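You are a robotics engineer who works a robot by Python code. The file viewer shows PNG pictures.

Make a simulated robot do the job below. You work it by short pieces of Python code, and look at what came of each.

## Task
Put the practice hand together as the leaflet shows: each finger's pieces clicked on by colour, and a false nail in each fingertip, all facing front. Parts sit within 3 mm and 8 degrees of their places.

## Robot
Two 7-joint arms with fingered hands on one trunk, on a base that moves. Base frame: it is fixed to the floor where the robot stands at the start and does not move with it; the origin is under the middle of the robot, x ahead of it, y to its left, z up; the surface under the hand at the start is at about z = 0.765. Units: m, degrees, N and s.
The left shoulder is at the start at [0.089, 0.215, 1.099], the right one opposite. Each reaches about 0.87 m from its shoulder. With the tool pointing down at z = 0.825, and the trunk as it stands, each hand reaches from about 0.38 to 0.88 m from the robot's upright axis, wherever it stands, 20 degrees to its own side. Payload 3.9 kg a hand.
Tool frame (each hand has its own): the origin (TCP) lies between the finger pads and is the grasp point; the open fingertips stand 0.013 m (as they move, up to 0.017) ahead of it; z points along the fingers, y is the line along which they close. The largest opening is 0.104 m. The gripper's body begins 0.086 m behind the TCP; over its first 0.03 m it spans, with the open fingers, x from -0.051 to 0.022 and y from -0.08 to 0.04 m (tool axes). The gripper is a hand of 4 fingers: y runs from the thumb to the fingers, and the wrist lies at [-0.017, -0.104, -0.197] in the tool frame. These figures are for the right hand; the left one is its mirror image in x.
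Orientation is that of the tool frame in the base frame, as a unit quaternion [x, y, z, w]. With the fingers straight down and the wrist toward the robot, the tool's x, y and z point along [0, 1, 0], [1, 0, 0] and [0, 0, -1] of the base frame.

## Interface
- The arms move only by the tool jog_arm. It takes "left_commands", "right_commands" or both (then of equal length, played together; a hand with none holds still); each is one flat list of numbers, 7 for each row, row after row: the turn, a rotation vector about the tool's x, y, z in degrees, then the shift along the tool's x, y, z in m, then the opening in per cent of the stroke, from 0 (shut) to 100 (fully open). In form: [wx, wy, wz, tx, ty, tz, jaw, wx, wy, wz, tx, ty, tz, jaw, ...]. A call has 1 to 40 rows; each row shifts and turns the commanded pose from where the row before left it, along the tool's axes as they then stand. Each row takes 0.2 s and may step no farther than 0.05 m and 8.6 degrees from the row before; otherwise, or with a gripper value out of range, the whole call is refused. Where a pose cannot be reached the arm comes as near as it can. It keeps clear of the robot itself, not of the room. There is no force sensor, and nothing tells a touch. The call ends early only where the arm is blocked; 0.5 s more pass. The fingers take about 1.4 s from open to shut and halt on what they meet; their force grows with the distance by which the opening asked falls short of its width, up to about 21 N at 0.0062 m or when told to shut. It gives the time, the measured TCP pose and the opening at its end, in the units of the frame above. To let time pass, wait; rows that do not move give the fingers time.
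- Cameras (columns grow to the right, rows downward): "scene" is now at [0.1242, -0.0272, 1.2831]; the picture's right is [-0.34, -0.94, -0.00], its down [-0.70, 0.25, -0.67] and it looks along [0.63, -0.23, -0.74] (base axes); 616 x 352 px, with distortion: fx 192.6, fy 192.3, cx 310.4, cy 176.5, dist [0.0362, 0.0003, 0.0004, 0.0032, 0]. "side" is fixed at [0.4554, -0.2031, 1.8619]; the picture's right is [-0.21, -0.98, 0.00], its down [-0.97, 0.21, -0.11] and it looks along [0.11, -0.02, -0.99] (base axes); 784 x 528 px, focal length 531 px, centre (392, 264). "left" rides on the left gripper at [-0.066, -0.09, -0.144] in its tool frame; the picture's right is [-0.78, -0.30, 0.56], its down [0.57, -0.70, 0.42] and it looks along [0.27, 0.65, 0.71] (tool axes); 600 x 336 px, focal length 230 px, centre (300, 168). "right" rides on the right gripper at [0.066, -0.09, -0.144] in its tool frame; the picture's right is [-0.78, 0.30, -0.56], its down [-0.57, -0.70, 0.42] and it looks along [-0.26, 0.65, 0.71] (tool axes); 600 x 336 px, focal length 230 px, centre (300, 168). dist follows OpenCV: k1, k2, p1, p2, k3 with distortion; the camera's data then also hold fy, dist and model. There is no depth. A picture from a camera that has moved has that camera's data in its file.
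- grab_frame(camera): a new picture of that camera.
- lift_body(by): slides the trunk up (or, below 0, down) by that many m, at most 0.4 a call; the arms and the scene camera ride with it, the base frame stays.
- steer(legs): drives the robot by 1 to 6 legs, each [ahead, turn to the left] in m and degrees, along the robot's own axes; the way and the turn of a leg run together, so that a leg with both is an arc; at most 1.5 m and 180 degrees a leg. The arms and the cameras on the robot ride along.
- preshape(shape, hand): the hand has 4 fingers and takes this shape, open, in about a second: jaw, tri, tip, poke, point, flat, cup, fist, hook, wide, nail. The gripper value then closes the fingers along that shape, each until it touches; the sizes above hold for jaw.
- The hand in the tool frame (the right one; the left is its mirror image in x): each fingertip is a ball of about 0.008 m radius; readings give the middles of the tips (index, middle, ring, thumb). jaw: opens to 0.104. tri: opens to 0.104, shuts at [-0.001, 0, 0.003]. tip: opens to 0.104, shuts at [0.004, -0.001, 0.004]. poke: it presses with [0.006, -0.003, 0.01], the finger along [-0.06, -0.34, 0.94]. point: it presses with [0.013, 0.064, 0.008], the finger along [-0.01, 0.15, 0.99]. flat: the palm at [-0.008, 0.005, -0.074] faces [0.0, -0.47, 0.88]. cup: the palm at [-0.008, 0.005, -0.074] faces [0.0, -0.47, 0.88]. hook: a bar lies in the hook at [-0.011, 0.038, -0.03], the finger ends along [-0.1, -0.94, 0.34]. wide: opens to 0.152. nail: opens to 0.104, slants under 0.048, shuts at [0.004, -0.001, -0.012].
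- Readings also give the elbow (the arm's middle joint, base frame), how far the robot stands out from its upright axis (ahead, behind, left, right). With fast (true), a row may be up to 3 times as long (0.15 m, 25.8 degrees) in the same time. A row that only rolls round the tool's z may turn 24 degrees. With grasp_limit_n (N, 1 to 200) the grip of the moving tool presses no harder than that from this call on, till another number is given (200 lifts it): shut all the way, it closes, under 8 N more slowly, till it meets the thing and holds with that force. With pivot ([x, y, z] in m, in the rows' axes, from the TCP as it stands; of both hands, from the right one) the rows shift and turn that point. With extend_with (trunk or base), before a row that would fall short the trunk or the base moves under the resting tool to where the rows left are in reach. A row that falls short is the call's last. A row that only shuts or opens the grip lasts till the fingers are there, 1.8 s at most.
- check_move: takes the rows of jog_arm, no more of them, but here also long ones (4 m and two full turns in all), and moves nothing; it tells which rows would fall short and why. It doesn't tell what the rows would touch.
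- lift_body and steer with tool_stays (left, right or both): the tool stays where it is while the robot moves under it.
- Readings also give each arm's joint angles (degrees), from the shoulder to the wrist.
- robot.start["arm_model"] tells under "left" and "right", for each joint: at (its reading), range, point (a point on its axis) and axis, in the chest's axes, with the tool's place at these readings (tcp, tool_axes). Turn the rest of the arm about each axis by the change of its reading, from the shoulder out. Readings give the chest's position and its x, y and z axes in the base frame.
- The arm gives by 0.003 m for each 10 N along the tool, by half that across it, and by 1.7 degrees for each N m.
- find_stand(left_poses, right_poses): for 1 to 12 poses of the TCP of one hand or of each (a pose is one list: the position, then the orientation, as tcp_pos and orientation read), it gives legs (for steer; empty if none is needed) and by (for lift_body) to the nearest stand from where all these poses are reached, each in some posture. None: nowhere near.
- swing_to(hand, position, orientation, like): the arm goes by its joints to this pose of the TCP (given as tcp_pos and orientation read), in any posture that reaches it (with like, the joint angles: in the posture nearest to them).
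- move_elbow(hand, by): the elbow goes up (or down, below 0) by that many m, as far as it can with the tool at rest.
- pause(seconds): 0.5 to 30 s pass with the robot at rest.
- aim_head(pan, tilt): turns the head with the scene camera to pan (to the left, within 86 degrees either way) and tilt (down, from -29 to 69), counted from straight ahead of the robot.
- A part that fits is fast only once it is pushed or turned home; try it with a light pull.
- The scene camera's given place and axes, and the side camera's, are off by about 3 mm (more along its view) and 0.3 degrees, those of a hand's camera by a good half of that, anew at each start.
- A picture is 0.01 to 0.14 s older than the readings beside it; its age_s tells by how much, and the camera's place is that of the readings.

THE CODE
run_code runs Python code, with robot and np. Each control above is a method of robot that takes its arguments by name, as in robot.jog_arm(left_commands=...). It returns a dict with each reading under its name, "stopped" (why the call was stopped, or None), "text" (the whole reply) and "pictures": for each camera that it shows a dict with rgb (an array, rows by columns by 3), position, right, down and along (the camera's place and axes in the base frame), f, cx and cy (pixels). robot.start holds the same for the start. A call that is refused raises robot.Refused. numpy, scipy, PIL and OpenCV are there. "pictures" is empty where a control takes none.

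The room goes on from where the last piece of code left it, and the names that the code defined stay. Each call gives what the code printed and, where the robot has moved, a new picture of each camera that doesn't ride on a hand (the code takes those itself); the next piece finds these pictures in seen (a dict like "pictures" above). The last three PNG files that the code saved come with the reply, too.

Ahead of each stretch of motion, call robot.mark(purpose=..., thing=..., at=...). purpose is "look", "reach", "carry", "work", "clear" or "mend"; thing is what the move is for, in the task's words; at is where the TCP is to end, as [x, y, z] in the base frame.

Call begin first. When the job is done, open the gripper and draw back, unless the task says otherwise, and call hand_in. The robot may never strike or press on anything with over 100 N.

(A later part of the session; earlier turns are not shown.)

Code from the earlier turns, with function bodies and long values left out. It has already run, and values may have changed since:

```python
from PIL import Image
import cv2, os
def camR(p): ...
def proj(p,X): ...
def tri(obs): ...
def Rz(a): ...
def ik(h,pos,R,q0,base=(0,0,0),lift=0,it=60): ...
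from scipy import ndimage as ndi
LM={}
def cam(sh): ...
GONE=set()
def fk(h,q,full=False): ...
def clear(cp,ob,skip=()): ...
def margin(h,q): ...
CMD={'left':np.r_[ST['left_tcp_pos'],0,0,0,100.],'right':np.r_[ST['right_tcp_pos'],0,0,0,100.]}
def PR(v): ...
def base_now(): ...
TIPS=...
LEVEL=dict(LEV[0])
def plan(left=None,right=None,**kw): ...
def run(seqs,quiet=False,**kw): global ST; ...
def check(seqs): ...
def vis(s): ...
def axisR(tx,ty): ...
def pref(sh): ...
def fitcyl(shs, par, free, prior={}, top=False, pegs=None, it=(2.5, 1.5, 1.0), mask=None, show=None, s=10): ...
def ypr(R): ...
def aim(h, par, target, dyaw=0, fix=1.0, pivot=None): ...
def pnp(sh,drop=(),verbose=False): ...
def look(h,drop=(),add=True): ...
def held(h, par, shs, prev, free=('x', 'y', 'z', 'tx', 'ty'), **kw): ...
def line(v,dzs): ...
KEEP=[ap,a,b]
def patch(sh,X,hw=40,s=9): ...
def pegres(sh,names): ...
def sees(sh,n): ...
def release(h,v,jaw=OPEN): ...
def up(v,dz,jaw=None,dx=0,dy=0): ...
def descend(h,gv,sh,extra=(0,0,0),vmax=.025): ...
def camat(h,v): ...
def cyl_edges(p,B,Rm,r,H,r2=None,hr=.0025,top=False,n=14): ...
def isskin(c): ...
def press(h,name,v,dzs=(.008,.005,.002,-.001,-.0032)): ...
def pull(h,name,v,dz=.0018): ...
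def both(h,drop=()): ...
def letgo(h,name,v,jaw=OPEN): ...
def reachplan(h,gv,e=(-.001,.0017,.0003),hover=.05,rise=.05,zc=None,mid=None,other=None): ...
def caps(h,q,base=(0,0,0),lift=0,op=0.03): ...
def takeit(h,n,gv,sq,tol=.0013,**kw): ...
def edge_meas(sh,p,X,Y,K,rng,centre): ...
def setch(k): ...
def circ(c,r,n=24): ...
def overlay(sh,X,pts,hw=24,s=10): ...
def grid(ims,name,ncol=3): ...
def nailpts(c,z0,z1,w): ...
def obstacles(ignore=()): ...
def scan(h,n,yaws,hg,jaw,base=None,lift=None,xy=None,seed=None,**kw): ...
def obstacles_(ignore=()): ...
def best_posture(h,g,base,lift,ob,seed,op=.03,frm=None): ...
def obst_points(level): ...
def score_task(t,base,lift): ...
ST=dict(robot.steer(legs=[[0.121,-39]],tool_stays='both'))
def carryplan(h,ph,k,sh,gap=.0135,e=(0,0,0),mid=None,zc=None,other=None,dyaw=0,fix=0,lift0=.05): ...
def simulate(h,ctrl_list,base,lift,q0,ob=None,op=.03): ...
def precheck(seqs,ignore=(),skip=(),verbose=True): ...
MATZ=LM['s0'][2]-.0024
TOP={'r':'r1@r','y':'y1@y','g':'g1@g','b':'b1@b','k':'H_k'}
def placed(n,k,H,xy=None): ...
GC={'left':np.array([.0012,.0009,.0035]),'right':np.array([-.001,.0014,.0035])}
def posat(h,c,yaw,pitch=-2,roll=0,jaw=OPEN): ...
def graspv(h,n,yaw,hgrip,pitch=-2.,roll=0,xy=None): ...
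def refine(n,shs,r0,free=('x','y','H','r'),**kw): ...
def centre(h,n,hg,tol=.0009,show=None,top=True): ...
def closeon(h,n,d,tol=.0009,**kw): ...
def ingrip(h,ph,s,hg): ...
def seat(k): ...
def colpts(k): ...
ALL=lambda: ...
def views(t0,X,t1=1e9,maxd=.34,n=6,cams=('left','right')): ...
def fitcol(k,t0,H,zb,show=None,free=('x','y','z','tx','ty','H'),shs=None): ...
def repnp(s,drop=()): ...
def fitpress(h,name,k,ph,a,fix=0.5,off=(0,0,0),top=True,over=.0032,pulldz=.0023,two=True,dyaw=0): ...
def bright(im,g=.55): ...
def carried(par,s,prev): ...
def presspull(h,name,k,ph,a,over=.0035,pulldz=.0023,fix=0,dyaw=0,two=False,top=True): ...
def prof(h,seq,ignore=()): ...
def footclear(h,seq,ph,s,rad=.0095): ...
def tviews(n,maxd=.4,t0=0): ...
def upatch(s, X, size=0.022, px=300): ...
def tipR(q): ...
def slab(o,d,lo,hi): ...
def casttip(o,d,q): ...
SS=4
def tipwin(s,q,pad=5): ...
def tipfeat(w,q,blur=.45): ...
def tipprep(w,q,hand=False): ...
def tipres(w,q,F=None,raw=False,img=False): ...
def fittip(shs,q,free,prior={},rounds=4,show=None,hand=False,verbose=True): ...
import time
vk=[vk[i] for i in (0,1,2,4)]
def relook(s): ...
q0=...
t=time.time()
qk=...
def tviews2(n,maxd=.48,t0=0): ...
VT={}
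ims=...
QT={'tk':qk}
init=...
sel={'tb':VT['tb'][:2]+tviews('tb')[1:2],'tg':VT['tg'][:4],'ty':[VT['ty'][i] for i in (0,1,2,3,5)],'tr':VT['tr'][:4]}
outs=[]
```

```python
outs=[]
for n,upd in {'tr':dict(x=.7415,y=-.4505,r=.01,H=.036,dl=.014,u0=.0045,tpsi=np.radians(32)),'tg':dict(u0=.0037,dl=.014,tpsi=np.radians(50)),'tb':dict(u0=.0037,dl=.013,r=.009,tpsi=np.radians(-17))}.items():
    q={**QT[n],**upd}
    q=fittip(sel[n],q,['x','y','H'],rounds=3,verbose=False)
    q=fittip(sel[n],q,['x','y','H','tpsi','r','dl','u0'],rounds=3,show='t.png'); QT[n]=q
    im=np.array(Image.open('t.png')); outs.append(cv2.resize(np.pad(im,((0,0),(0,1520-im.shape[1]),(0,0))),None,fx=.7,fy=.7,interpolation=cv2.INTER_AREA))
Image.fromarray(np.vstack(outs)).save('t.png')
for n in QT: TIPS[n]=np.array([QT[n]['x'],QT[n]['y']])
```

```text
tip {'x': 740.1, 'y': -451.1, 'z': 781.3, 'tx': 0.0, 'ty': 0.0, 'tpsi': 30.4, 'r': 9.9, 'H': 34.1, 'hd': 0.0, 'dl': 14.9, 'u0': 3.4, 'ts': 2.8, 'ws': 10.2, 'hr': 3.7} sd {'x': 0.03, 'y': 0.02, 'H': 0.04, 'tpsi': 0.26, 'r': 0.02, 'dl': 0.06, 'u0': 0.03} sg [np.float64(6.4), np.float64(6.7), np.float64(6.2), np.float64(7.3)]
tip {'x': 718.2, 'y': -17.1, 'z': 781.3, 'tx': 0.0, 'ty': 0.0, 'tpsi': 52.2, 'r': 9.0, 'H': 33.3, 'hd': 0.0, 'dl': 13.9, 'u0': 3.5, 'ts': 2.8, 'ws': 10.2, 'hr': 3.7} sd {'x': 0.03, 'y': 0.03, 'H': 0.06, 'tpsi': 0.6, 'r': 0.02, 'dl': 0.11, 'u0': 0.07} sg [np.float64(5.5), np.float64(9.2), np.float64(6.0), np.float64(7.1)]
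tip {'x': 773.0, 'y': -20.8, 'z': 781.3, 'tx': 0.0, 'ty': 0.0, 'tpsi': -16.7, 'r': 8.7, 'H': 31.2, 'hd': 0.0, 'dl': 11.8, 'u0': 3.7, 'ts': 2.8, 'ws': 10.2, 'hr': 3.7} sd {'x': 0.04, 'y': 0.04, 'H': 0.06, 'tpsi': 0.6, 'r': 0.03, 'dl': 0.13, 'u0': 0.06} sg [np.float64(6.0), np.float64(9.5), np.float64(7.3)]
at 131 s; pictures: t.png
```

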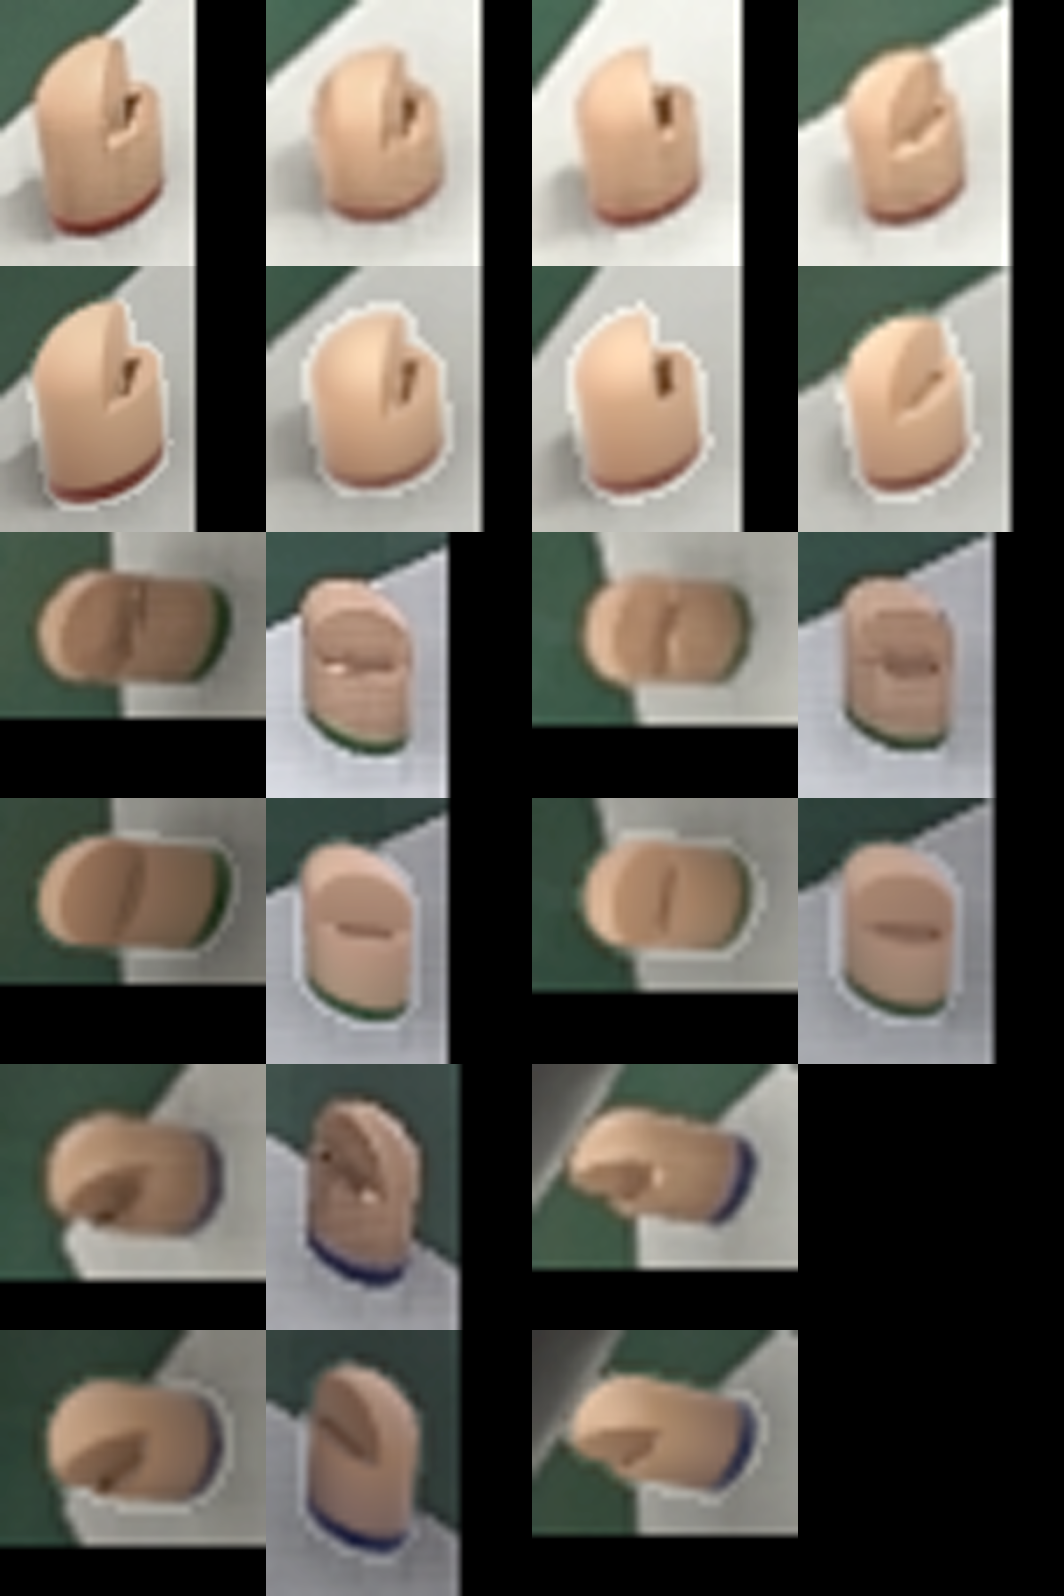

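```python
PSI0=-1.4
_caps=caps; SHAPE={'left':'tri','right':'tri'}
def caps(h,q,base=(0,0,0),lift=0,op=0.03):
    C=_caps(h,q,base,lift,op)
    if SHAPE[h]=='tri': return C
    p,R=fk(h,np.array(q,float),True)[:2]; m=1 if h=='right' else -1; B=Rz(base[2]); o=np.array([base[0],base[1],1.0733+lift]); T=lambda x,y,z:B@(p+R@np.array([m*x,y,z]))+o
    C=[c for c in C if c[0] not in('m1','m2','m3')]
    return C+[('m1',T(-.011,.025,-.075),T(-.011,.027,-.032),.011),('m2',T(-.011,.027,-.032),T(-.011,0,-.038),.010),('m3',T(-.011,0,-.038),T(-.011,-.007,-.054),.009)]
NAILED=set()
def obstacles(ignore=()):
    o=[obst_points(LEVEL)]
    for n in LM:
        if n in GONE or n in ignore or n[0]!='n' or '@' in n: continue
        o.append([[LM[n][0]+(z-.803)*.06,LM[n][1]+s*w,z,.002] for z,w in((.79,.0035),(.795,.004),(.80,.004),(.805,.004),(.81,.003),(.814,.002),(.8168,.0005)) for s in(-1,0,1)])
    for n,q in QT.items():
        if n not in GONE and n not in ignore: o.append([[q['x'],q['y'],MATZ+z,q['r']] for z in np.linspace(.006,q['H']-q['r'],5)])
    for k in NAILED:
        c=SEAT[k]; o.append([[c[0]-.0045,c[1]+s*w,c[2]+.019+z,.002] for z,w in((.003,.0035),(.008,.004),(.013,.004),(.018,.004),(.023,.003),(.027,.002),(.0298,.0005)) for s in(-1,0,1)])
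    o.append([[LM['H_g'][0]+.055*np.cos(a),LM['H_g'][1]-.008+.055*np.sin(a),MATZ+.002,.011] for a in np.arange(0,6.28,.2)])
    o.append([[.835+(z-.78)*.0,y,z,.003] for z in np.arange(.78,1.03,.02) for y in np.arange(-.55,-.14,.02)])
    return np.vstack(o)
def tryat(h,c,yaw,jaw,ignore=(),lift=None,q0=None,v0=None,pitch=-2,roll=0,lab=''):
    base,l0=base_now(); lift=l0 if lift is None else lift; g=posat(h,c,yaw,pitch,roll,jaw); q=np.array(ST[h+'_joint angles'] if q0 is None else q0,float); v0=CMD[h] if v0 is None else v0; mm=99
    for t in np.linspace(.05,1,20):
        w=v0+(g-v0)*t; w[2]+=.08*np.sin(np.pi*t); q,e=ik(h,*PR(w),q,base,lift); mm=min(mm,margin(h,q))
    cp=caps(h,q,base,lift,op=jaw*.00104); ob=obstacles(ignore); c1=clear(cp[:4],ob); c2=clear(cp[4:],ob)
    print(lab,h[0],'yaw',yaw,'ik',round(e,4),'margin',round(margin(h,q)),'path',round(mm),q.round(),'arm',round(c1[0]*1e3),c1[1],'hand',round(c2[0]*1e3,1),c2[1]); return q,g
for n in ('tk','tb','tg','tr'):
    q=QT[n]; k=n[1]
    for py in ((0,8) if n!='tr' else (-10,-20)):
        y0=round(np.degrees(q['tpsi'])-PSI0+py)
        qq,g=tryat('left',[q['x'],q['y'],MATZ+.014],y0,29,[n],lab=n+' pick')
        tryat('left',seat(k)+[0,0,.014],py,17,q0=qq,v0=g,lab='    place')
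for lift in (.06,.03,0):
  for py in (-10,-20):
    qq,g=tryat('left',[QT['tr']['x'],QT['tr']['y'],MATZ+.014],32+py,29,['tr'],lift=lift,lab=f'tr pick lift {lift}')
    tryat('left',seat('r')+[0,0,.014],py,19,q0=qq,v0=g,lift=lift,lab='    place')
for h in ('left','right'):
  for shp in ('tip',):
    SHAPE[h]=shp
    for y0 in (-20,-10,0,10):
        qq,g=tryat(h,[QT['ty']['x'],QT['ty']['y'],MATZ+.016],y0,27,['ty'],lab='ty pick '+shp)
        tryat(h,seat('y')+[0,0,.016],y0+165,17,q0=qq,v0=g,lab='    place')
    SHAPE[h]='tri'
```

```text
tk pick l yaw 26 ik 0.0 margin 29 path 16 [  81.   69. -108.  115. -127.   83.  -41.] arm 36 wrist hand 51.5 cam
    place l yaw 0 ik 0.0 margin 17 path 16 [ 105.   46.  -89.  112. -105.   98.  -56.] arm 110 j7 hand 3.1 m3
tk pick l yaw 34 ik 0.0 margin 30 path 15 [  81.   67. -107.  111. -123.   85.  -36.] arm 29 wrist hand 50.5 m1
    place l yaw 8 ik 0.0 margin 13 path 12 [ 105.   44.  -89.  108. -103.  102.  -50.] arm 114 j7 hand 0.7 m3
tb pick l yaw -15 ik 0.0 margin 26 path 11 [  78.   95. -111.  105. -138.   33.  -93.] arm 98 j7 hand 3.0 th1
    place l yaw 0 ik 0.0 margin 17 path 14 [ 108.   52.  -88.  117. -102.   98.  -57.] arm 126 j7 hand 6.1 m3
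tb pick l yaw -7 ik 0.0 margin 26 path 11 [  78.   93. -111.  106. -138.   41.  -85.] arm 96 j7 hand 2.0 th1
    place l yaw 8 ik 0.0 margin 13 path 13 [ 107.   49.  -88.  113. -100.  102.  -50.] arm 128 j7 hand 4.0 m3
tg pick l yaw 54 ik 0.0 margin 34 path 15 [  78.   77. -107.  101. -116.   81.  -39.] arm 98 wrist hand 18.1 i2
    place l yaw 0 ik 0.0 margin 16 path 13 [ 108.   57.  -87.  122. -101.   99.  -57.] arm 136 j7 hand 7.9 m3
tg pick l yaw 62 ik 0.0 margin 31 path 13 [  78.   76. -107.   97. -111.   84.  -35.] arm 84 wrist hand 23.1 i2
    place l yaw 8 ik 0.0 margin 12 path 10 [108.  54. -87. 118. -99. 103. -50.] arm 136 j7 hand 7.9 m3
tr pick l yaw 22 ik 0.0298 margin 3 path 3 [  78.   -1.  -48.    5. -161.   72.  -89.] arm 38 fore hand 36.6 r2
    place l yaw -10 ik 0.0 margin 6 path 3 [  68.   63.  -62.  138. -128.  108.  -69.] arm 93 j7 hand 6.8 i3
tr pick l yaw 12 ik 0.0438 margin 3 path 3 [  76.    2.  -48.   11. -161.   68.  -96.] arm 43 fore hand 40.0 m1
    place l yaw -20 ik 0.0002 margin 3 path 3 [  55.   65.  -50.  141. -133.  105.  -84.] arm 96 j7 hand 3.7 i3
tr pick lift 0.06 l yaw 22 ik 0.097 margin 3 path 3 [  80.    2.  -46.   11. -161.   78.  -90.] arm 29 fore hand 47.3 r2
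    place l yaw -10 ik 0.0 margin 3 path 3 [  69.   64.  -55.  138. -122.  112.  -72.] arm 93 j7 hand 7.3 i3
tr pick lift 0.06 l yaw 12 ik 0.001 margin 3 path 3 [  83.    1.  -83.    5. -123.   68.  -99.] arm 36 fore hand 35.7 m1
    place l yaw -20 ik 0.0 margin 4 path 4 [  97.   74.  -83.  140. -114.   89.  -72.] arm 96 j7 hand 4.1 i3
tr pick lift 0.03 l yaw 22 ik 0.0377 margin 3 path 3 [  82.    3.  -45.   11. -161.   80.  -92.] arm 24 fore hand 43.5 m1
    place l yaw -10 ik 0.0 margin 4 path 3 [  75.   66.  -55.  137. -116.  111.  -73.] arm 93 j7 hand 7.3 i3
tr pick lift 0.03 l yaw 12 ik 0.0002 margin 15 path 14 [  87.    9.  -92.   17. -113.   72.  -95.] arm 45 upper hand 35.4 m1
    place l yaw -20 ik 0.0002 margin 4 path 4 [ 108.   77.  -89.  140. -107.   86.  -74.] arm 96 j7 hand 4.2 i3
tr pick lift 0 l yaw 22 ik 0.0043 margin 3 path 3 [  86.    2.  -43.    7. -161.   81.  -95.] arm 14 fore hand 41.8 m1
    place l yaw -10 ik 0.0 margin 4 path 3 [  81.   68.  -55.  135. -110.  111.  -73.] arm 93 j7 hand 7.3 i3
tr pick lift 0 l yaw 12 ik 0.0001 margin 21 path 12 [  90.   12.  -92.   23. -112.   75.  -94.] arm 45 upper hand 35.3 m1
    place l yaw -20 ik 0.0 margin 5 path 5 [ 110.   79.  -85.  139. -102.   88.  -78.] arm 96 j7 hand 4.1 i3
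ty pick tip l yaw -20 ik 0.0 margin 35 path 18 [  84.   46. -101.   85. -129.   58.  -84.] arm 26 wrist hand -7.1 i3
    place l yaw 145 ik 0.0 margin 20 path 3 [ 103.   56. -105.   92.  -39.   95.   49.] arm 116 j7 hand 4.9 th2
ty pick tip l yaw -10 ik 0.0 margin 37 path 18 [  84.   43. -101.   82. -127.   64.  -76.] arm 21 wrist hand -2.8 i3
    place l yaw 155 ik 0.0 margin 25 path 3 [ 102.   60. -105.   94.  -36.   90.   55.] arm 118 j7 hand 7.7 th2
ty pick tip l yaw 0 ik 0.0 margin 40 path 18 [  84.   39. -100.   78. -124.   70.  -70.] arm 19 wrist hand 1.4 i3
    place l yaw 165 ik 0.0 margin 30 path 3 [ 102.   63. -105.   97.  -34.   85.   62.] arm 119 j7 hand 8.6 th2
ty pick tip l yaw 10 ik 0.0 margin 39 path 17 [  84.   36. -100.   73. -121.   76.  -65.] arm 25 wrist hand 4.7 m1
    place l yaw 175 ik 0.0 margin 35 path 3 [ 100.   67. -105.  100.  -33.   80.   69.] arm 121 j7 hand 8.6 th2
ty pick tip r yaw -20 ik 0.0 margin 25 path 11 [ 44.   2. -53.  70.  10. -63.  47.] arm -45 fore hand 2.4 i3
    place r yaw 145 ik 0.0 margin 3 path 3 [  83.   17.  -56.   82.  121. -112.  -93.] arm 120 j7 hand 1.9 th2
ty pick tip r yaw -10 ik 0.0 margin 27 path 11 [ 44.   4. -52.  71.  17. -60.  35.] arm -39 fore hand -1.4 i3
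    place r yaw 155 ik 0.0 margin 3 path 3 [  91.   17.  -65.   79.  127. -112. -105.] arm 121 j7 hand 4.7 th2
ty pick tip r yaw 0 ik 0.0 margin 29 path 12 [ 45.   6. -51.  72.  25. -57.  22.] arm -39 fore hand -5.4 i3
    place r yaw 165 ik 0.0 margin 3 path 3 [  98.   16.  -73.   77.  131. -112. -117.] arm 123 j7 hand 7.4 th2
ty pick tip r yaw 10 ik 0.0 margin 30 path 12 [ 47.   7. -50.  71.  35. -55.   8.] arm -21 fore hand -9.8 i3
    place r yaw 175 ik 0.0 margin 3 path 3 [ 104.   14.  -79.   76.  134. -112. -128.] arm 125 j7 hand 5.4 i3
at 131 s; pictures: none, as the robot has not moved
```

```python
def carried2(q,s,prev):
    o=carried(q,s,prev); D=s['R']@prev['R'].T; f=axisR(o['tx'],o['ty']).T@D@tipR(q)[:,0]; o['tpsi']=np.arctan2(-f[1],-f[0]); return o
def tipgrasp(n,py,hg=.014,jaw=29,pitch=-2,roll=0):
    q=QT[n]; yaw=(np.degrees(q['tpsi'])-PSI0+py+180)%360-180
    return posat('left',[q['x'],q['y'],MATZ+hg],yaw,pitch,roll,jaw)
EL=np.array([0,-.0007,-.0005])
gv=tipgrasp('tk',-7); hv=up(gv,.05); hv[:3]-=EL
c=CMD['left']
sq=plan(left=[up(c,.032),[.53,-.235,1.065,5,-2,-3,31],[.61,-.14,1.0,13,-2,0,30],up(hv,.05,dx=-.003,dy=-.003),hv]); precheck(sq); pr=prof('left',np.vstack([sq['left'],gv]),['tk']); check(sq)
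assert min(pr)>=4
robot.mark(purpose='reach',thing='black fingertip',at=[float(x) for x in gv[:3]])
run(sq)
sL,sR=both('left')
Image.fromarray(np.vstack([cv2.resize(bright(x['p']['rgb'],.75),None,fx=2,fy=2,interpolation=cv2.INTER_LANCZOS4) for x in (sL,sR)])).save('b.png')
q=fittip([sL],QT['tk'],['x','y','tpsi'],rounds=3,hand=True,show='a.png')
```

```text
rows 36 clear {'left': (np.float64(0.0068), 'm3', 0)} arms (np.float64(0.091), 'cam', 0) ikerr {'left': np.float64(0.0002)} {'left': [85.0, 78.0, -104.0, 122.0, -127.0, 83.0, -50.0]}
7:m3 8:th2 10:th2 24:th2 43:th2 62:th1 82:th1 73:cam 59:cam 48:cam 45:cam 45:cam 41:cam | joint margin 15
['every row is in reach']
t 133.6 chest [0.112, -0.0408, 1.174]
left cmd [0.6373, -0.1031, 0.8493, 19.1636, -2.0, 0.0, 29.0] meas-cmd mm [ 1.7  1.4 -0.6] deg [0.05 0.12 0.06] w 0.0298 q [84.5, 78.1, -103.6, 122.3, -127.3, 83.3, -50.6]
   tips [[-0.0086, 0.0234, 0.0039], [0.0112, 0.0234, 0.0038], [0.0304, -0.0068, -0.055], [0.0006, -0.0244, 0.0028]]
left 3 marks left tcp [ 0.6378 -0.1031  0.8485] d [-0.04  0.    0.04] [0.3 0.9 0.2] vision-cmd [ 0.4  0.  -0.8] [0.02 0.26 0.1 ]
right 15 marks right tcp [ 0.4197 -0.4016  0.9766] d [0.11 0.07 0.09] [-1.3  0.4 -0.7] vision-cmd [-0.3 -1.6  1.6] [-0.14  0.11 -0.12]
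tip {'x': 637.8, 'y': -102.5, 'z': 781.3, 'tx': 0.0, 'ty': 0.0, 'tpsi': 24.7, 'r': 8.6, 'H': 29.1, 'hd': 0.0, 'dl': 10.2, 'u0': 3.3, 'ts': 2.8, 'ws': 10.2, 'hr': 3.7} sd {'x': 0.02, 'y': 0.02, 'tpsi': 0.57} sg [np.float64(6.1)]
at 134 s; pictures: scene, side, b.png, a.png
```

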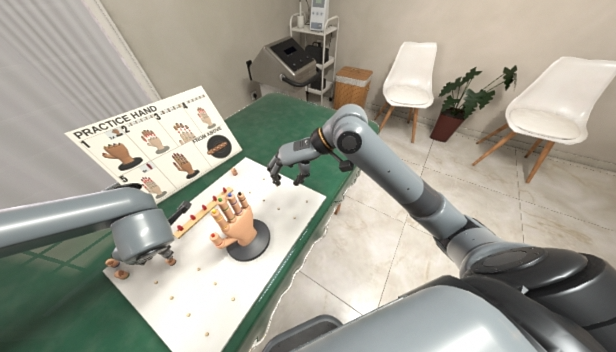

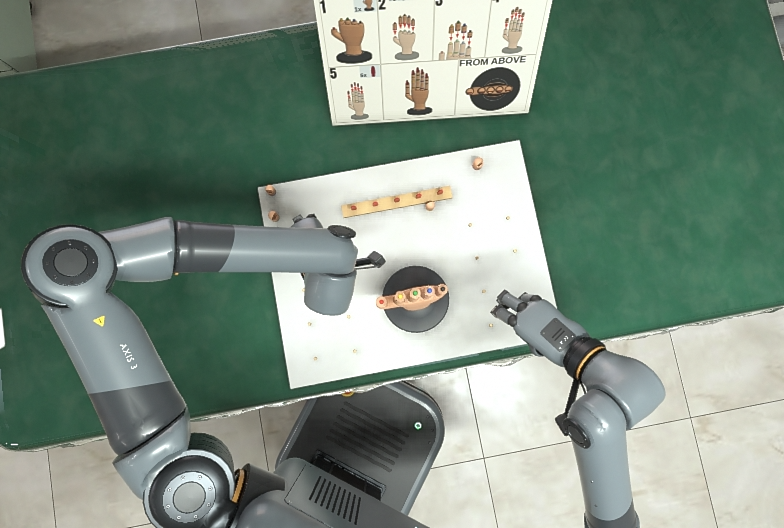

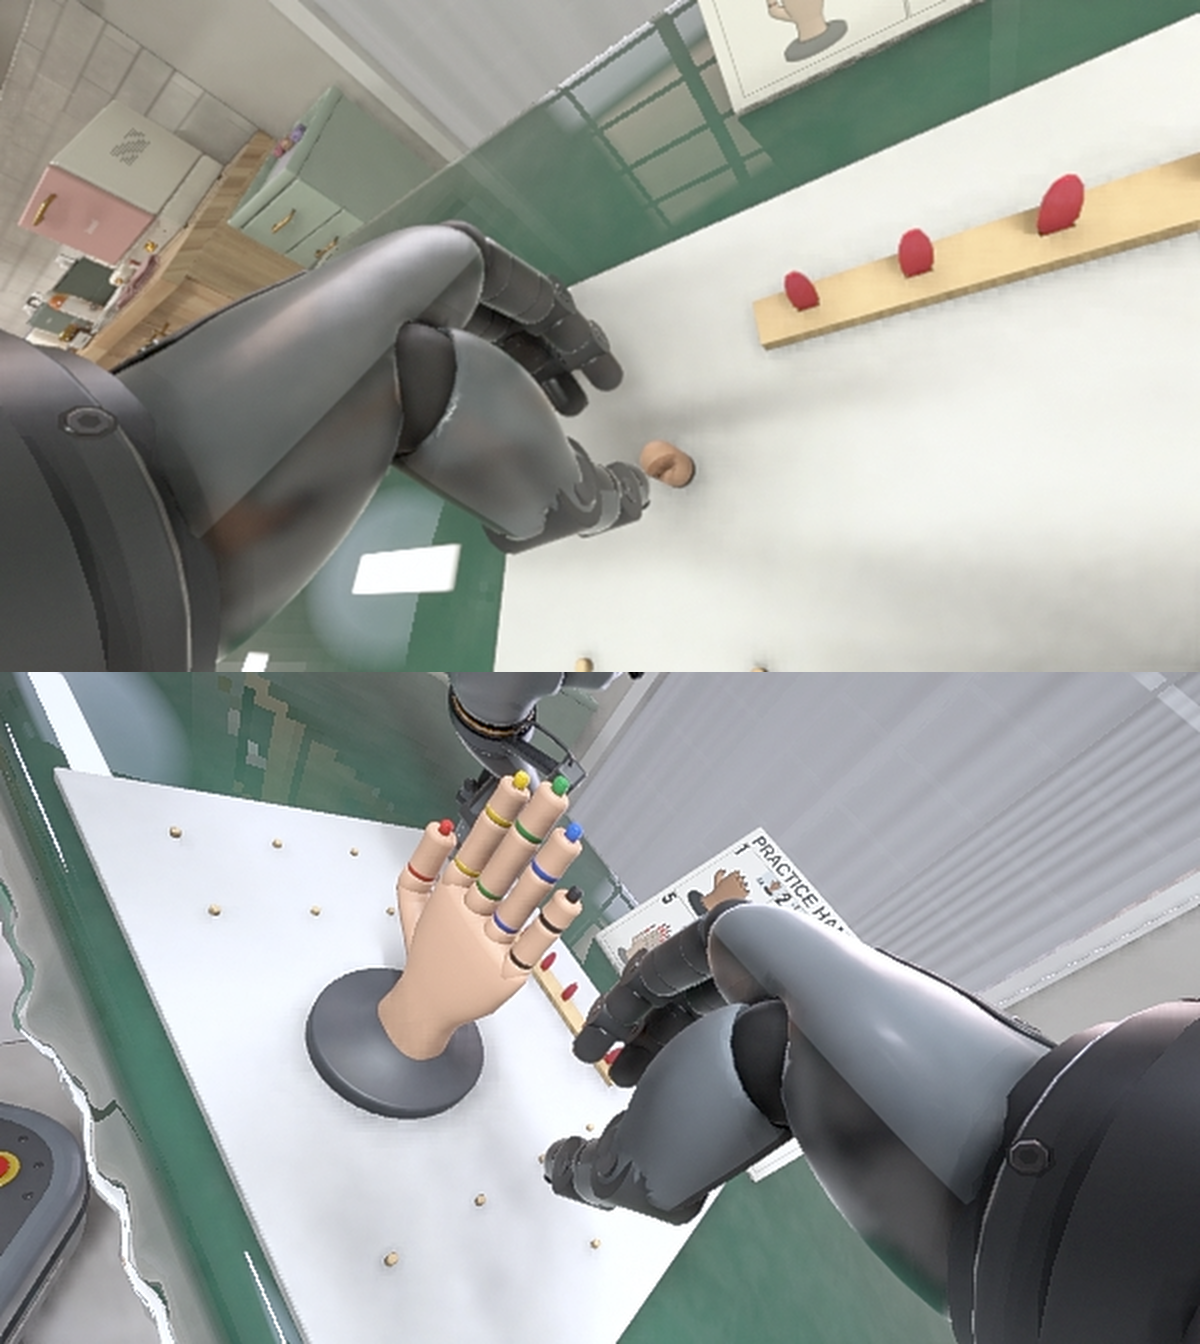

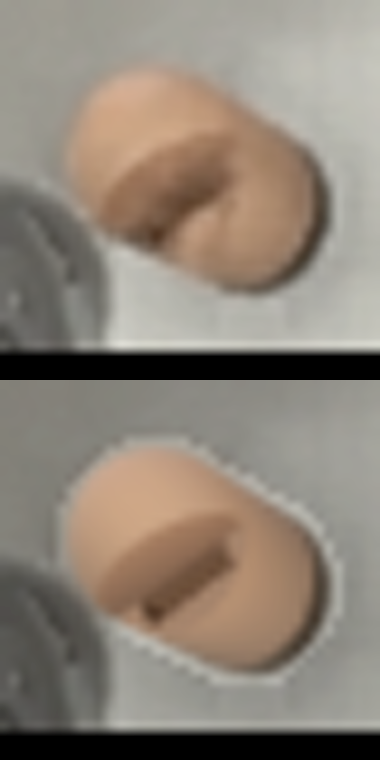

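```python
for k,H in (('g',.0285),('y',.022)):
    setch(k); c=seat(k); par=dict(x=c[0],y=c[1],z=c[2]-H,tx=0,ty=0,r=.009,r2=.009,H=H,hr=.0038,hp=.0039)
    print(k,(c*1e3).round(1),end=' '); qq=fitcyl([sR],par,['x','y','z','H'],top=True,it=(1.5,1,1),prior={'x':(c[0],.0005),'y':(c[1],.0005)})
def picktip(n,gv,sh,hg=.014,pr=None):
    sq=descend('left',gv,sh); p_=prof('left',sq['left'],[n]); assert min(p_)>=(2 if pr is None else pr); run(sq,quiet=True)
    s=look('left',add=False); KEEP.append(s); q=fittip([s],QT[n],['x','y','tpsi'],rounds=3,hand=True)
    d=np.array([q['x'],q['y'],MATZ+hg])-(s['t']+s['R']@GC['left']); print('piece - grip centre mm',(d*1e3).round(1)); assert np.linalg.norm(d[:2])<.003
    s2=closeon('left',n,d); KEEP.append(s2)
    q2=fittip([s2],q,['x','y','tpsi'],rounds=2,hand=True,verbose=False)
    q2=fittip([s2],q2,['x','y','z','tx','ty','tpsi'],prior={'z':(MATZ,.0003),'tx':(0,.02),'ty':(0,.02)},rounds=3,hand=True,show='a.png'); q2['tcp']=s2['t']; ingrip('left',q2,s2,hg)
    return s2,q2
s2,ph=picktip('tk',gv,sL)
```

```text
g [ 493.4 -253.2 1015.2] fit {'x': 493.59, 'y': -253.22, 'z': 987.06, 'tx': 0.0, 'ty': 0.0, 'r': 9.0, 'r2': 9.0, 'H': 28.54, 'hr': 3.8, 'hp': 3.9} sd {'x': 0.4, 'y': 0.3, 'z': 0.23, 'H': 0.17} n [69]
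y [ 493.9 -229.5  998.6] fit {'x': 494.07, 'y': -229.56, 'z': 977.04, 'tx': 0.0, 'ty': 0.0, 'r': 9.0, 'r2': 9.0, 'H': 22.57, 'hr': 3.8, 'hp': 3.9} sd {'x': 0.38, 'y': 0.32, 'z': 0.24, 'H': 0.18} n [74]
44:cam 44:cam 44:cam 42:cam 40:cam | joint margin 21
left 3 marks left tcp [ 0.6378 -0.1029  0.8003] d [-0.06 -0.05  0.04] [-0.2  1.3  1.3] vision-cmd [0.9 1.  0.7] [0.13 0.19 0.07]
tip {'x': 637.9, 'y': -102.3, 'z': 781.3, 'tx': 0.0, 'ty': 0.0, 'tpsi': 23.2, 'r': 8.6, 'H': 29.1, 'hd': 0.0, 'dl': 10.2, 'u0': 3.3, 'ts': 2.8, 'ws': 10.2, 'hr': 3.7} sd {'x': 0.03, 'y': 0.03, 'tpsi': 0.63} sg [np.float64(5.3)]
piece - grip centre mm [-0.4 -1.  -1.5]
t 136.5 chest [0.1129, -0.0397, 1.1745]
left cmd [0.6365, -0.1048, 0.7996, 19.1636, -2.0, 0.0, 0.0] meas-cmd mm [ 2.5 -0.7  0. ] deg [0.05 0.12 0.06] w 0.0087 q [79.7, 71.7, -105.8, 117.3, -131.9, 80.6, -46.0]
   tips [[-0.0078, 0.01, 0.0035], [0.0114, 0.0109, 0.0043], [0.0305, -0.0072, -0.0567], [-0.0003, -0.0128, 0.002]]
left 3 marks left tcp [ 0.6367 -0.1049  0.7995] d [-0.01 -0.02  0.02] [0.1 0.3 0.6] vision-cmd [ 0.2 -0.1 -0.1] [0.04 0.18 0.12]
tip {'x': 637.1, 'y': -101.8, 'z': 781.3, 'tx': -0.2, 'ty': -2.3, 'tpsi': 23.0, 'r': 8.6, 'H': 29.1, 'hd': 0.0, 'dl': 10.2, 'u0': 3.3, 'ts': 2.8, 'ws': 10.2, 'hr': 3.7} sd {'x': 0.14, 'y': 0.12, 'z': 0.17, 'tx': 0.34, 'ty': 0.39, 'tpsi': 1.25} sg [np.float64(5.0)]
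in tool [3.  0.7 4.2]
at 136 s; pictures: scene, side, a.png
```

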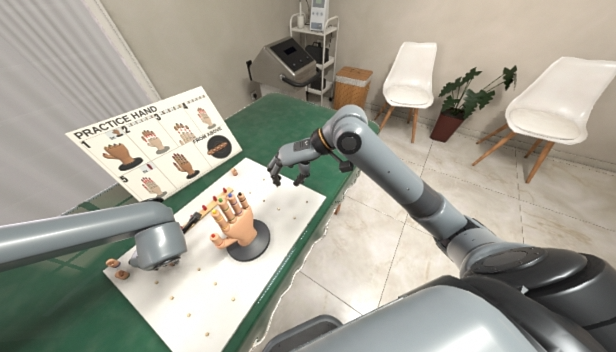

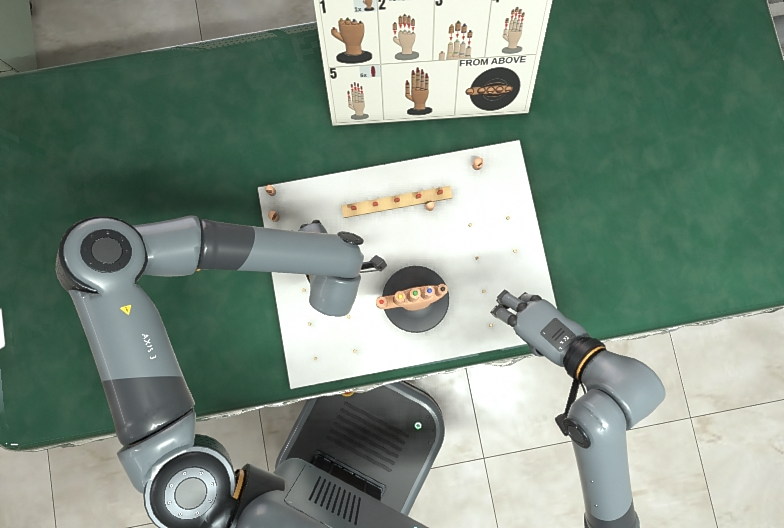

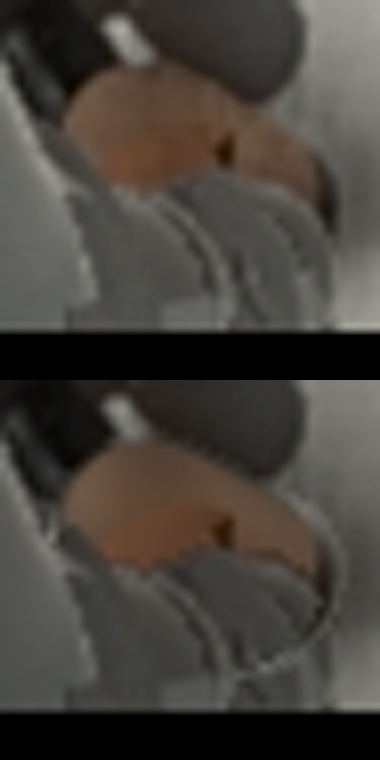

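```python
LM[TOP['g']]=np.array([.4935,-.2532,1.0154+.0039]); LM[TOP['y']]=np.array([.4940,-.2295,.9991+.0039]); LEVEL['y']+=.0005; LEVEL['k']+=.0007
def tipcarry(ph,k,s2,mids,gap=.0135,fix=0,dx=.006,dy=0,h=.04,e=None):
    dyaw=(PSI0-np.degrees(ph['tpsi'])+180)%360-180
    v=aim('left',ph,seat(k)+[0,0,gap],dyaw=dyaw,fix=fix); v[:3]+=(s2['t']-CMD['left'][:3])-(EL if e is None else e); c=CMD['left']
    ctrl=[up(c,.045)]+[np.r_[m[:3],c[3:]+(v[3:]-c[3:])*m[3]] for m in mids]+[up(v,h,dx=dx,dy=dy),v]
    sq=plan(left=ctrl); w,a,e=precheck(sq); pr=prof('left',np.array([*sq['left'],up(v,-gap-.001)])); fc=footclear('left',sq['left'],ph,s2); check(sq)
    return sq,v,min(pr),a[0]
def tipsee(ph,prev,k,show='a.png',free=('x','y','z','tx','ty','tpsi')):
    a,b=both('left',[TOP[k]]); q=carried2(ph,a,prev); q.pop('tcp'); print('pred',np.round([q['x']*1e3,q['y']*1e3,q['z']*1e3,*np.degrees([q['tx'],q['ty'],q['tpsi']])],1))
    pri={k_:(q[k_],.035) for k_ in('tx','ty','tpsi')}
    q=fittip([a,b],q,['x','y','z'],rounds=2,hand=True,verbose=False)
    q=fittip([a,b],q,list(free),prior=pri,rounds=3,hand=True,show=show); q['tcp']=a['t']; ingrip('left',q,a,.014); print('seat',(seat(k)*1e3).round(1)); return a,b,q
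sq,v,pr,ar=tipcarry(ph,'k',s2,[(.625,-.14,.96,.3),(.56,-.25,1.05,.8)],dx=.01,dy=-.002)
assert pr>=2 and ar>.025
robot.mark(purpose='carry',thing='black fingertip',at=[float(x) for x in v[:3]])
run(sq)
a,b,ph2=tipsee(ph,s2,'k')
Image.fromarray(bright(np.hstack([patch(x,seat('k')+[0,0,.015],40,9) for x in (a,b)]),.75)).save('b.png')
```

```text
rows 39 clear {'left': (np.float64(0.0071), 'm3', 38)} arms (np.float64(0.055), 'th1', 38) ikerr {'left': np.float64(0.0002)} {'left': [106.0, 49.0, -88.0, 114.0, -105.0, 96.0, -61.0]}
41:cam 41:cam 39:cam 41:cam 52:cam 67:cam 66:th1 53:th1 38:th1 31:th2 23:th2 10:m3 7:m3 3:m3 | joint margin 17
foot clearance [86, 86, 86, 92, 110, 107, 92, 67, 46, 31, 14, 6, 5]
['every row is in reach']
t 139.5 chest [0.1113, -0.0405, 1.1743]
left cmd [0.4911, -0.3032, 1.0152, -5.2662, -2.0, 0.0, 0.0] meas-cmd mm [-0.6  0.  -0.3] deg [ 0.16 -0.36  0.08] w 0.0077 q [106.3, 48.8, -87.7, 113.8, -105.3, 96.3, -60.9]
   tips [[-0.0083, 0.0088, 0.0035], [0.0113, 0.0122, 0.0044], [0.0303, -0.0049, -0.0644], [-0.0003, -0.0128, 0.002]]
left 9 marks left tcp [ 0.49   -0.3032  1.0153] d [-0.02  0.01  0.03] [-1.3 -0.4  0.2] vision-cmd [-1.   0.   0.1] [ 0.12 -0.23  0.08]
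right 16 marks right tcp [ 0.4197 -0.4016  0.9767] d [0.08 0.08 0.06] [-1.3  0.1 -0.8] vision-cmd [-0.3 -1.6  1.7] [-0.2   0.14 -0.13]
pred [ 491.8 -300.6  997.1   -1.1   -2.4   -1.4]
tip {'x': 491.8, 'y': -300.1, 'z': 997.2, 'tx': 0.5, 'ty': -1.6, 'tpsi': 0.4, 'r': 8.6, 'H': 29.1, 'hd': 0.0, 'dl': 10.2, 'u0': 3.3, 'ts': 2.8, 'ws': 10.2, 'hr': 3.7} sd {'x': 0.1, 'y': 0.05, 'z': 0.08, 'tx': 0.23, 'ty': 0.23, 'tpsi': 0.53} sg [np.float64(5.7), np.float64(11.4)]
in tool [3.1 0.9 4.2]
seat [ 492.7 -301.3  983. ]
at 139 s; pictures: scene, side, a.png, b.png
```

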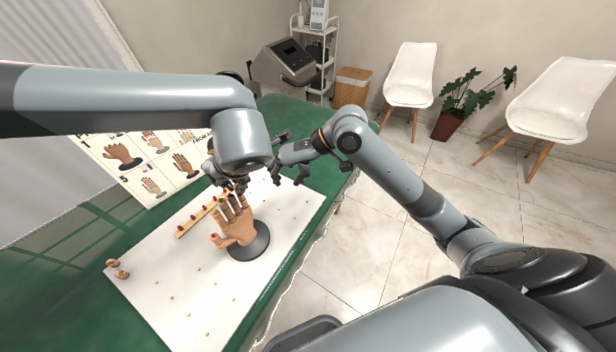

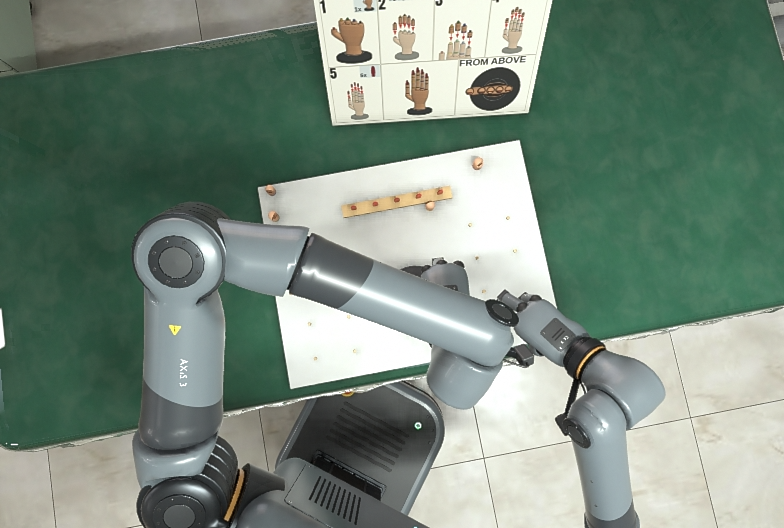

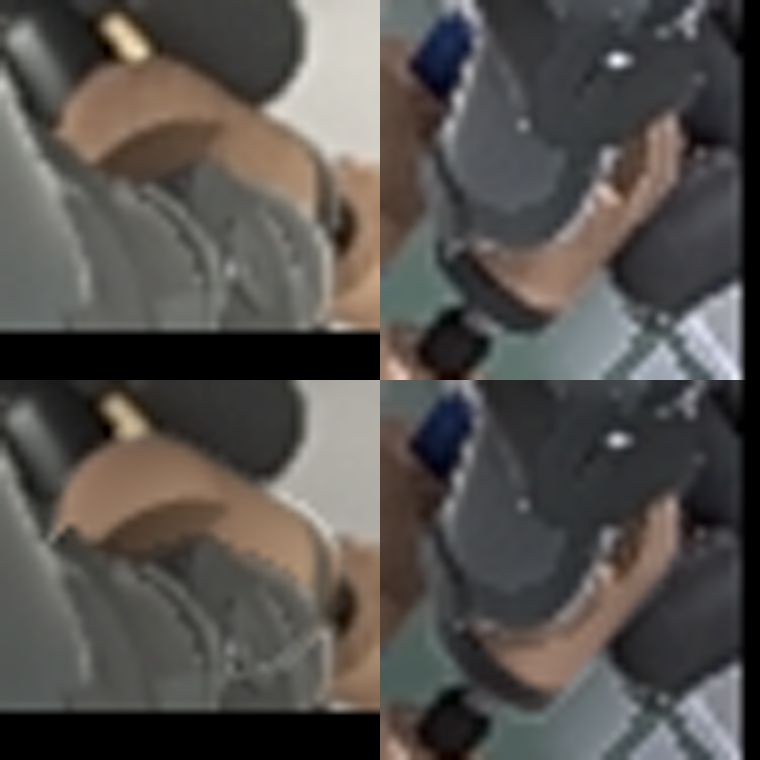

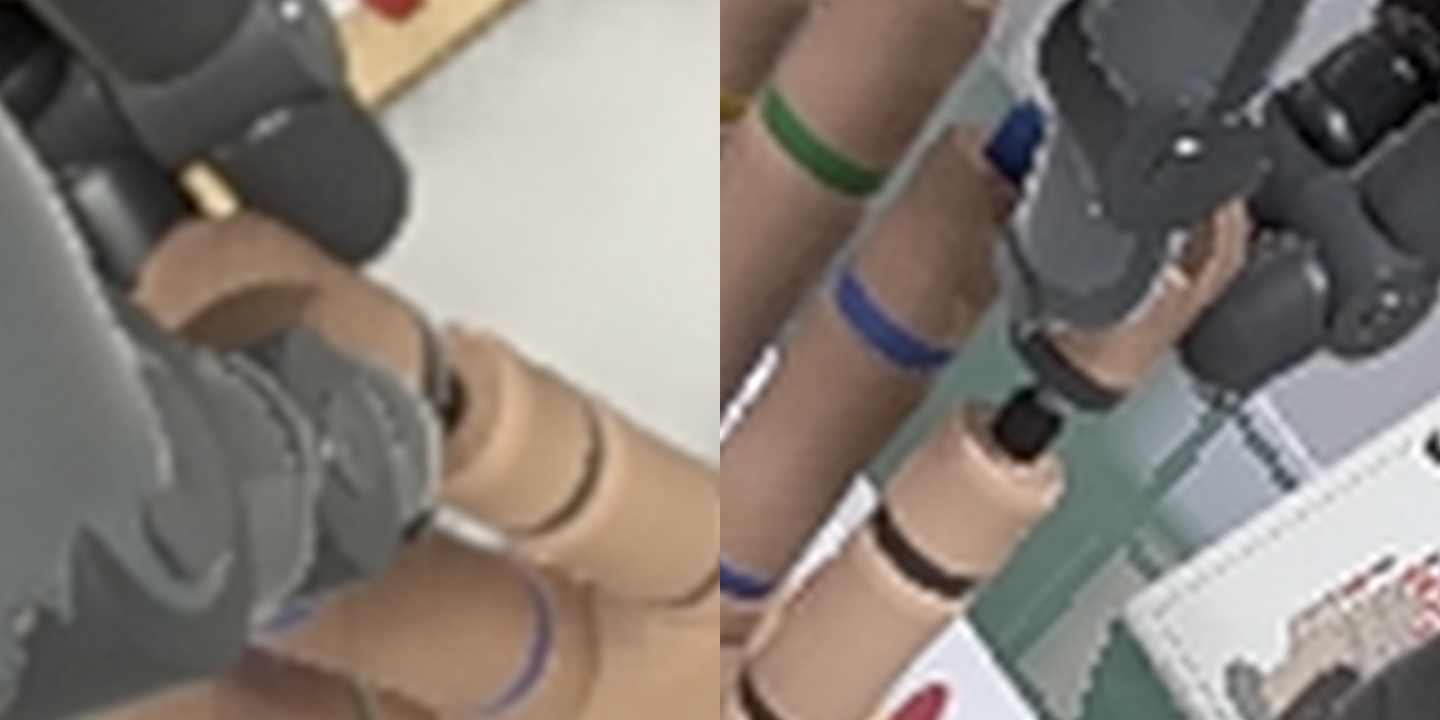

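```python
v,ok=presspull('left','black fingertip','k',ph2,a,over=.0035,fix=.5,dyaw=-1.5,two=True)
a3,b3=KEEP[-2],KEEP[-1]; print(a3['cam'],b3['cam'])
q=carried2(ph2,a3,a); q.pop('tcp'); q.update(x=seat('k')[0],y=seat('k')[1],z=seat('k')[2],tx=0,ty=0)
q=fittip([a3,b3],q,['x','y','z','tpsi'],rounds=3,hand=True,show='b.png')
```

```text
left 8 marks left tcp [ 0.4918 -0.3044  1.0018] d [-0.05 -0.05  0.03] [-0.2  1.1 -0. ] vision-cmd [-0.4 -0.1  4.3] [-0.25 -0.35  0.1 ]
foot by the hand [ 493.4 -301.6  983.7] seat [ 492.7 -301.3  983. ] arm gave 4.2
right 15 marks right tcp [ 0.4194 -0.4011  0.9768] d [0.1  0.07 0.08] [-1.3  0.2 -0.7] vision-cmd [-0.6 -1.1  1.8] [-0.19  0.1  -0.12]
left 7 marks left tcp [ 0.4915 -0.3043  1.0026] d [-0.02 -0.04  0.07] [-0.1  0.6 -0.6] vision-cmd [-0.6 -0.1 -1.8] [ 0.01 -0.22  0.09]
under the pull mm: hand rose 0.75 arm held back 1.85
right 16 marks right tcp [ 0.4199 -0.4017  0.9765] d [0.09 0.11 0.06] [-1.5  0.1 -1. ] vision-cmd [-0.1 -1.7  1.5] [-0.17  0.14 -0.15]
OK
left right
tip {'x': 492.4, 'y': -301.4, 'z': 984.6, 'tx': 0.0, 'ty': 0.0, 'tpsi': -1.1, 'r': 8.6, 'H': 29.1, 'hd': 0.0, 'dl': 10.2, 'u0': 3.3, 'ts': 2.8, 'ws': 10.2, 'hr': 3.7} sd {'x': 0.08, 'y': 0.04, 'z': 0.07, 'tpsi': 0.6} sg [np.float64(6.3), np.float64(9.6)]
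at 142 s; pictures: scene, side, a.png, b.png
```

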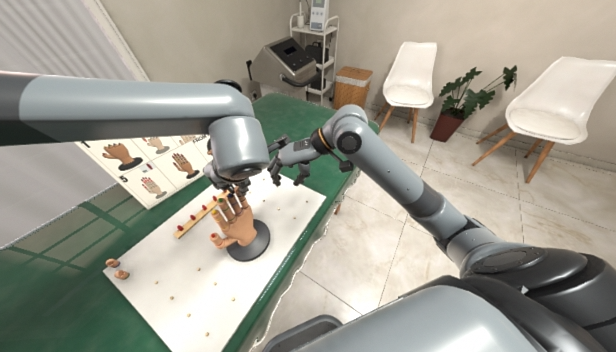

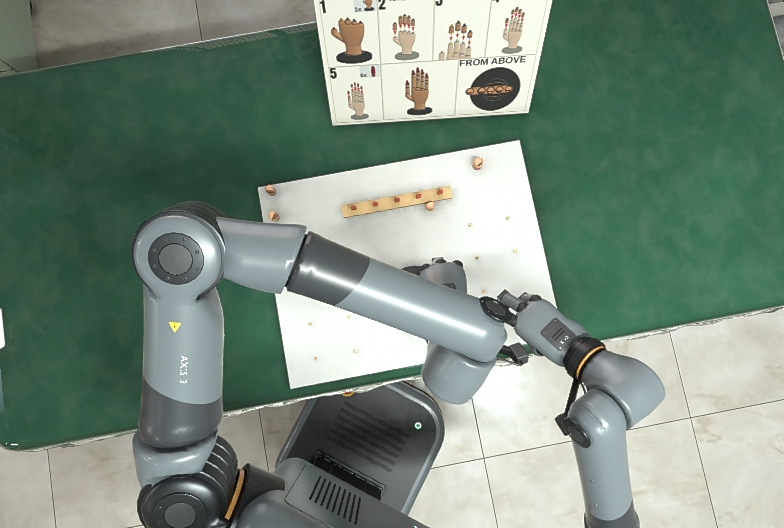

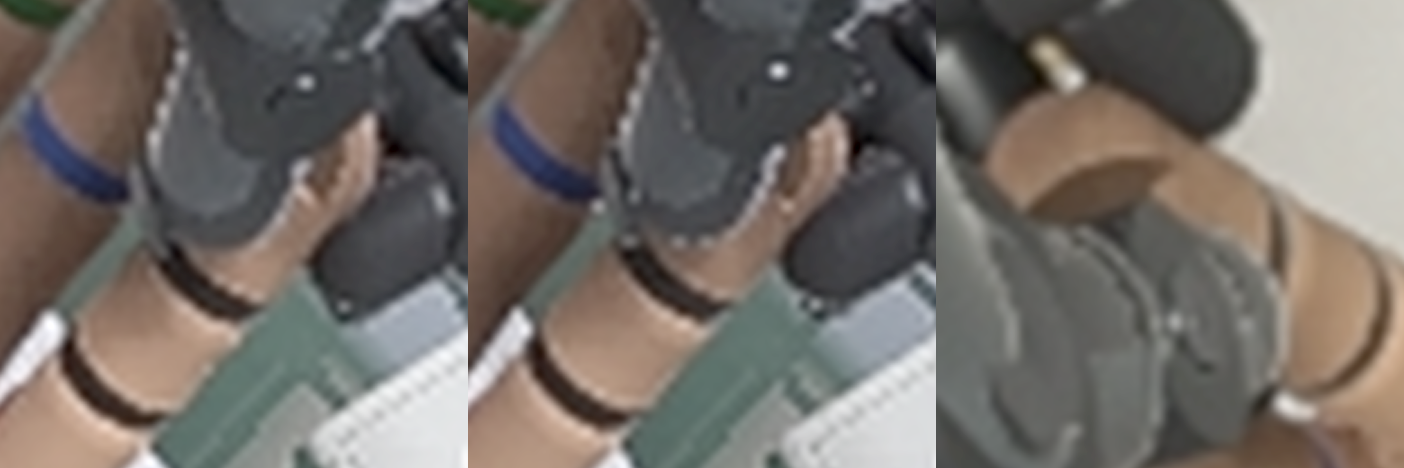

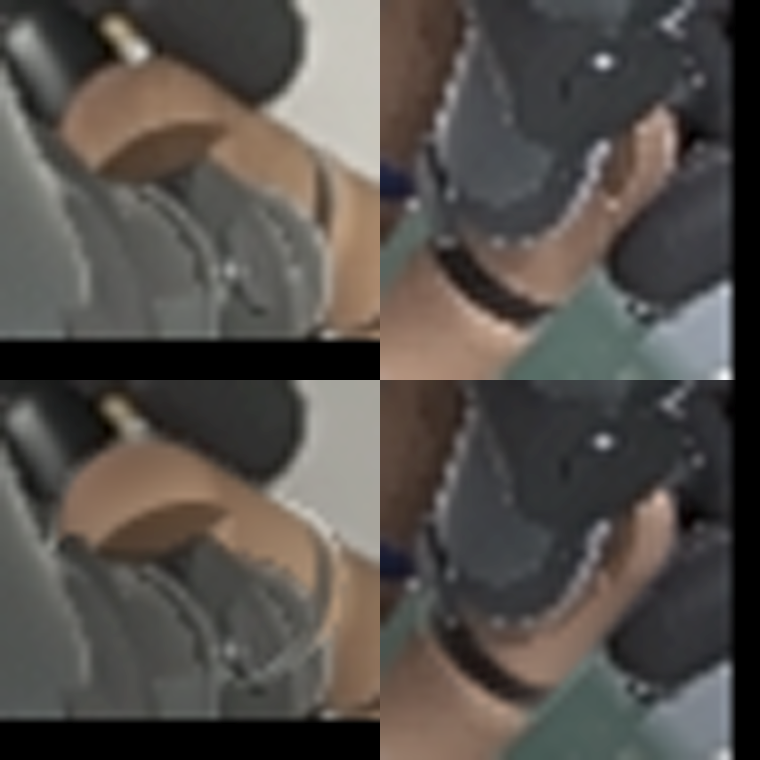

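```python
SEAT={}; QP={}
def tipplaced(n,k):
    SEAT[k]=seat(k).copy(); GONE.add(TOP[k]); LEVEL[k]+=QT[n]['H']; LEVEL[k+'tip']=True
    QP[k]={**QT[n],'x':SEAT[k][0],'y':SEAT[k][1],'z':SEAT[k][2],'tpsi':np.radians(PSI0),'tx':0,'ty':0}
letgo('left','black fingertip',v,31); tipplaced('tk','k')
for py,pitch,roll in ((-8,-2,0),(-12,-2,0),(-16,-2,0),(-12,2,0),(-12,-2,5)):
    q=QT['tb']; y0=round(np.degrees(q['tpsi'])-PSI0+py)
    qq,g=tryat('left',[q['x'],q['y'],MATZ+.014],y0,29,['tb'],lab=f'pick {pitch} {roll}',pitch=pitch,roll=roll)
    tryat('left',seat('b')+[0,0,.014],py,12,q0=qq,v0=g,lab='    place',pitch=pitch,roll=roll)
```

```text
pick -2 0 l yaw -23 ik 0.0 margin 29 path 15 [  76.   97. -111.  104. -135.   26. -104.] arm 100 j7 hand 5.4 th1
    place l yaw -8 ik 0.0 margin 20 path 13 [ 107.   55.  -87.  120. -105.   95.  -63.] arm 125 j7 hand 4.9 i3
pick -2 0 l yaw -27 ik 0.0 margin 32 path 14 [  76.   97. -111.  103. -132.   22. -110.] arm 101 j7 hand 7.0 th1
    place l yaw -12 ik 0.0 margin 23 path 12 [ 107.   56.  -87.  121. -106.   92.  -66.] arm 124 j7 hand 4.0 i3
pick -2 0 l yaw -31 ik 0.0001 margin 35 path 14 [  76.   97. -112.  101. -127.   18. -119.] arm 102 j7 hand 8.8 th1
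    place l yaw -16 ik 0.0 margin 21 path 12 [ 107.   58.  -88.  123. -107.   90.  -70.] arm 123 j7 hand 3.2 i3
pick 2 0 l yaw -27 ik 0.0001 margin 36 path 16 [  76.   96. -111.   99. -117.   22. -125.] arm 104 j7 hand 8.8 th1
    place l yaw -12 ik 0.0 margin 24 path 15 [ 107.   58.  -88.  120. -102.   90.  -69.] arm 124 j7 hand 3.4 i3
pick -2 5 l yaw -27 ik 0.0 margin 27 path 15 [  77.   96. -111.  105. -137.   29. -107.] arm 99 j7 hand 5.6 th1
    place l yaw -12 ik 0.0 margin 19 path 14 [ 108.   53.  -88.  118. -104.   96.  -69.] arm 126 j7 hand 3.5 i3
at 143 s; pictures: scene, side
```

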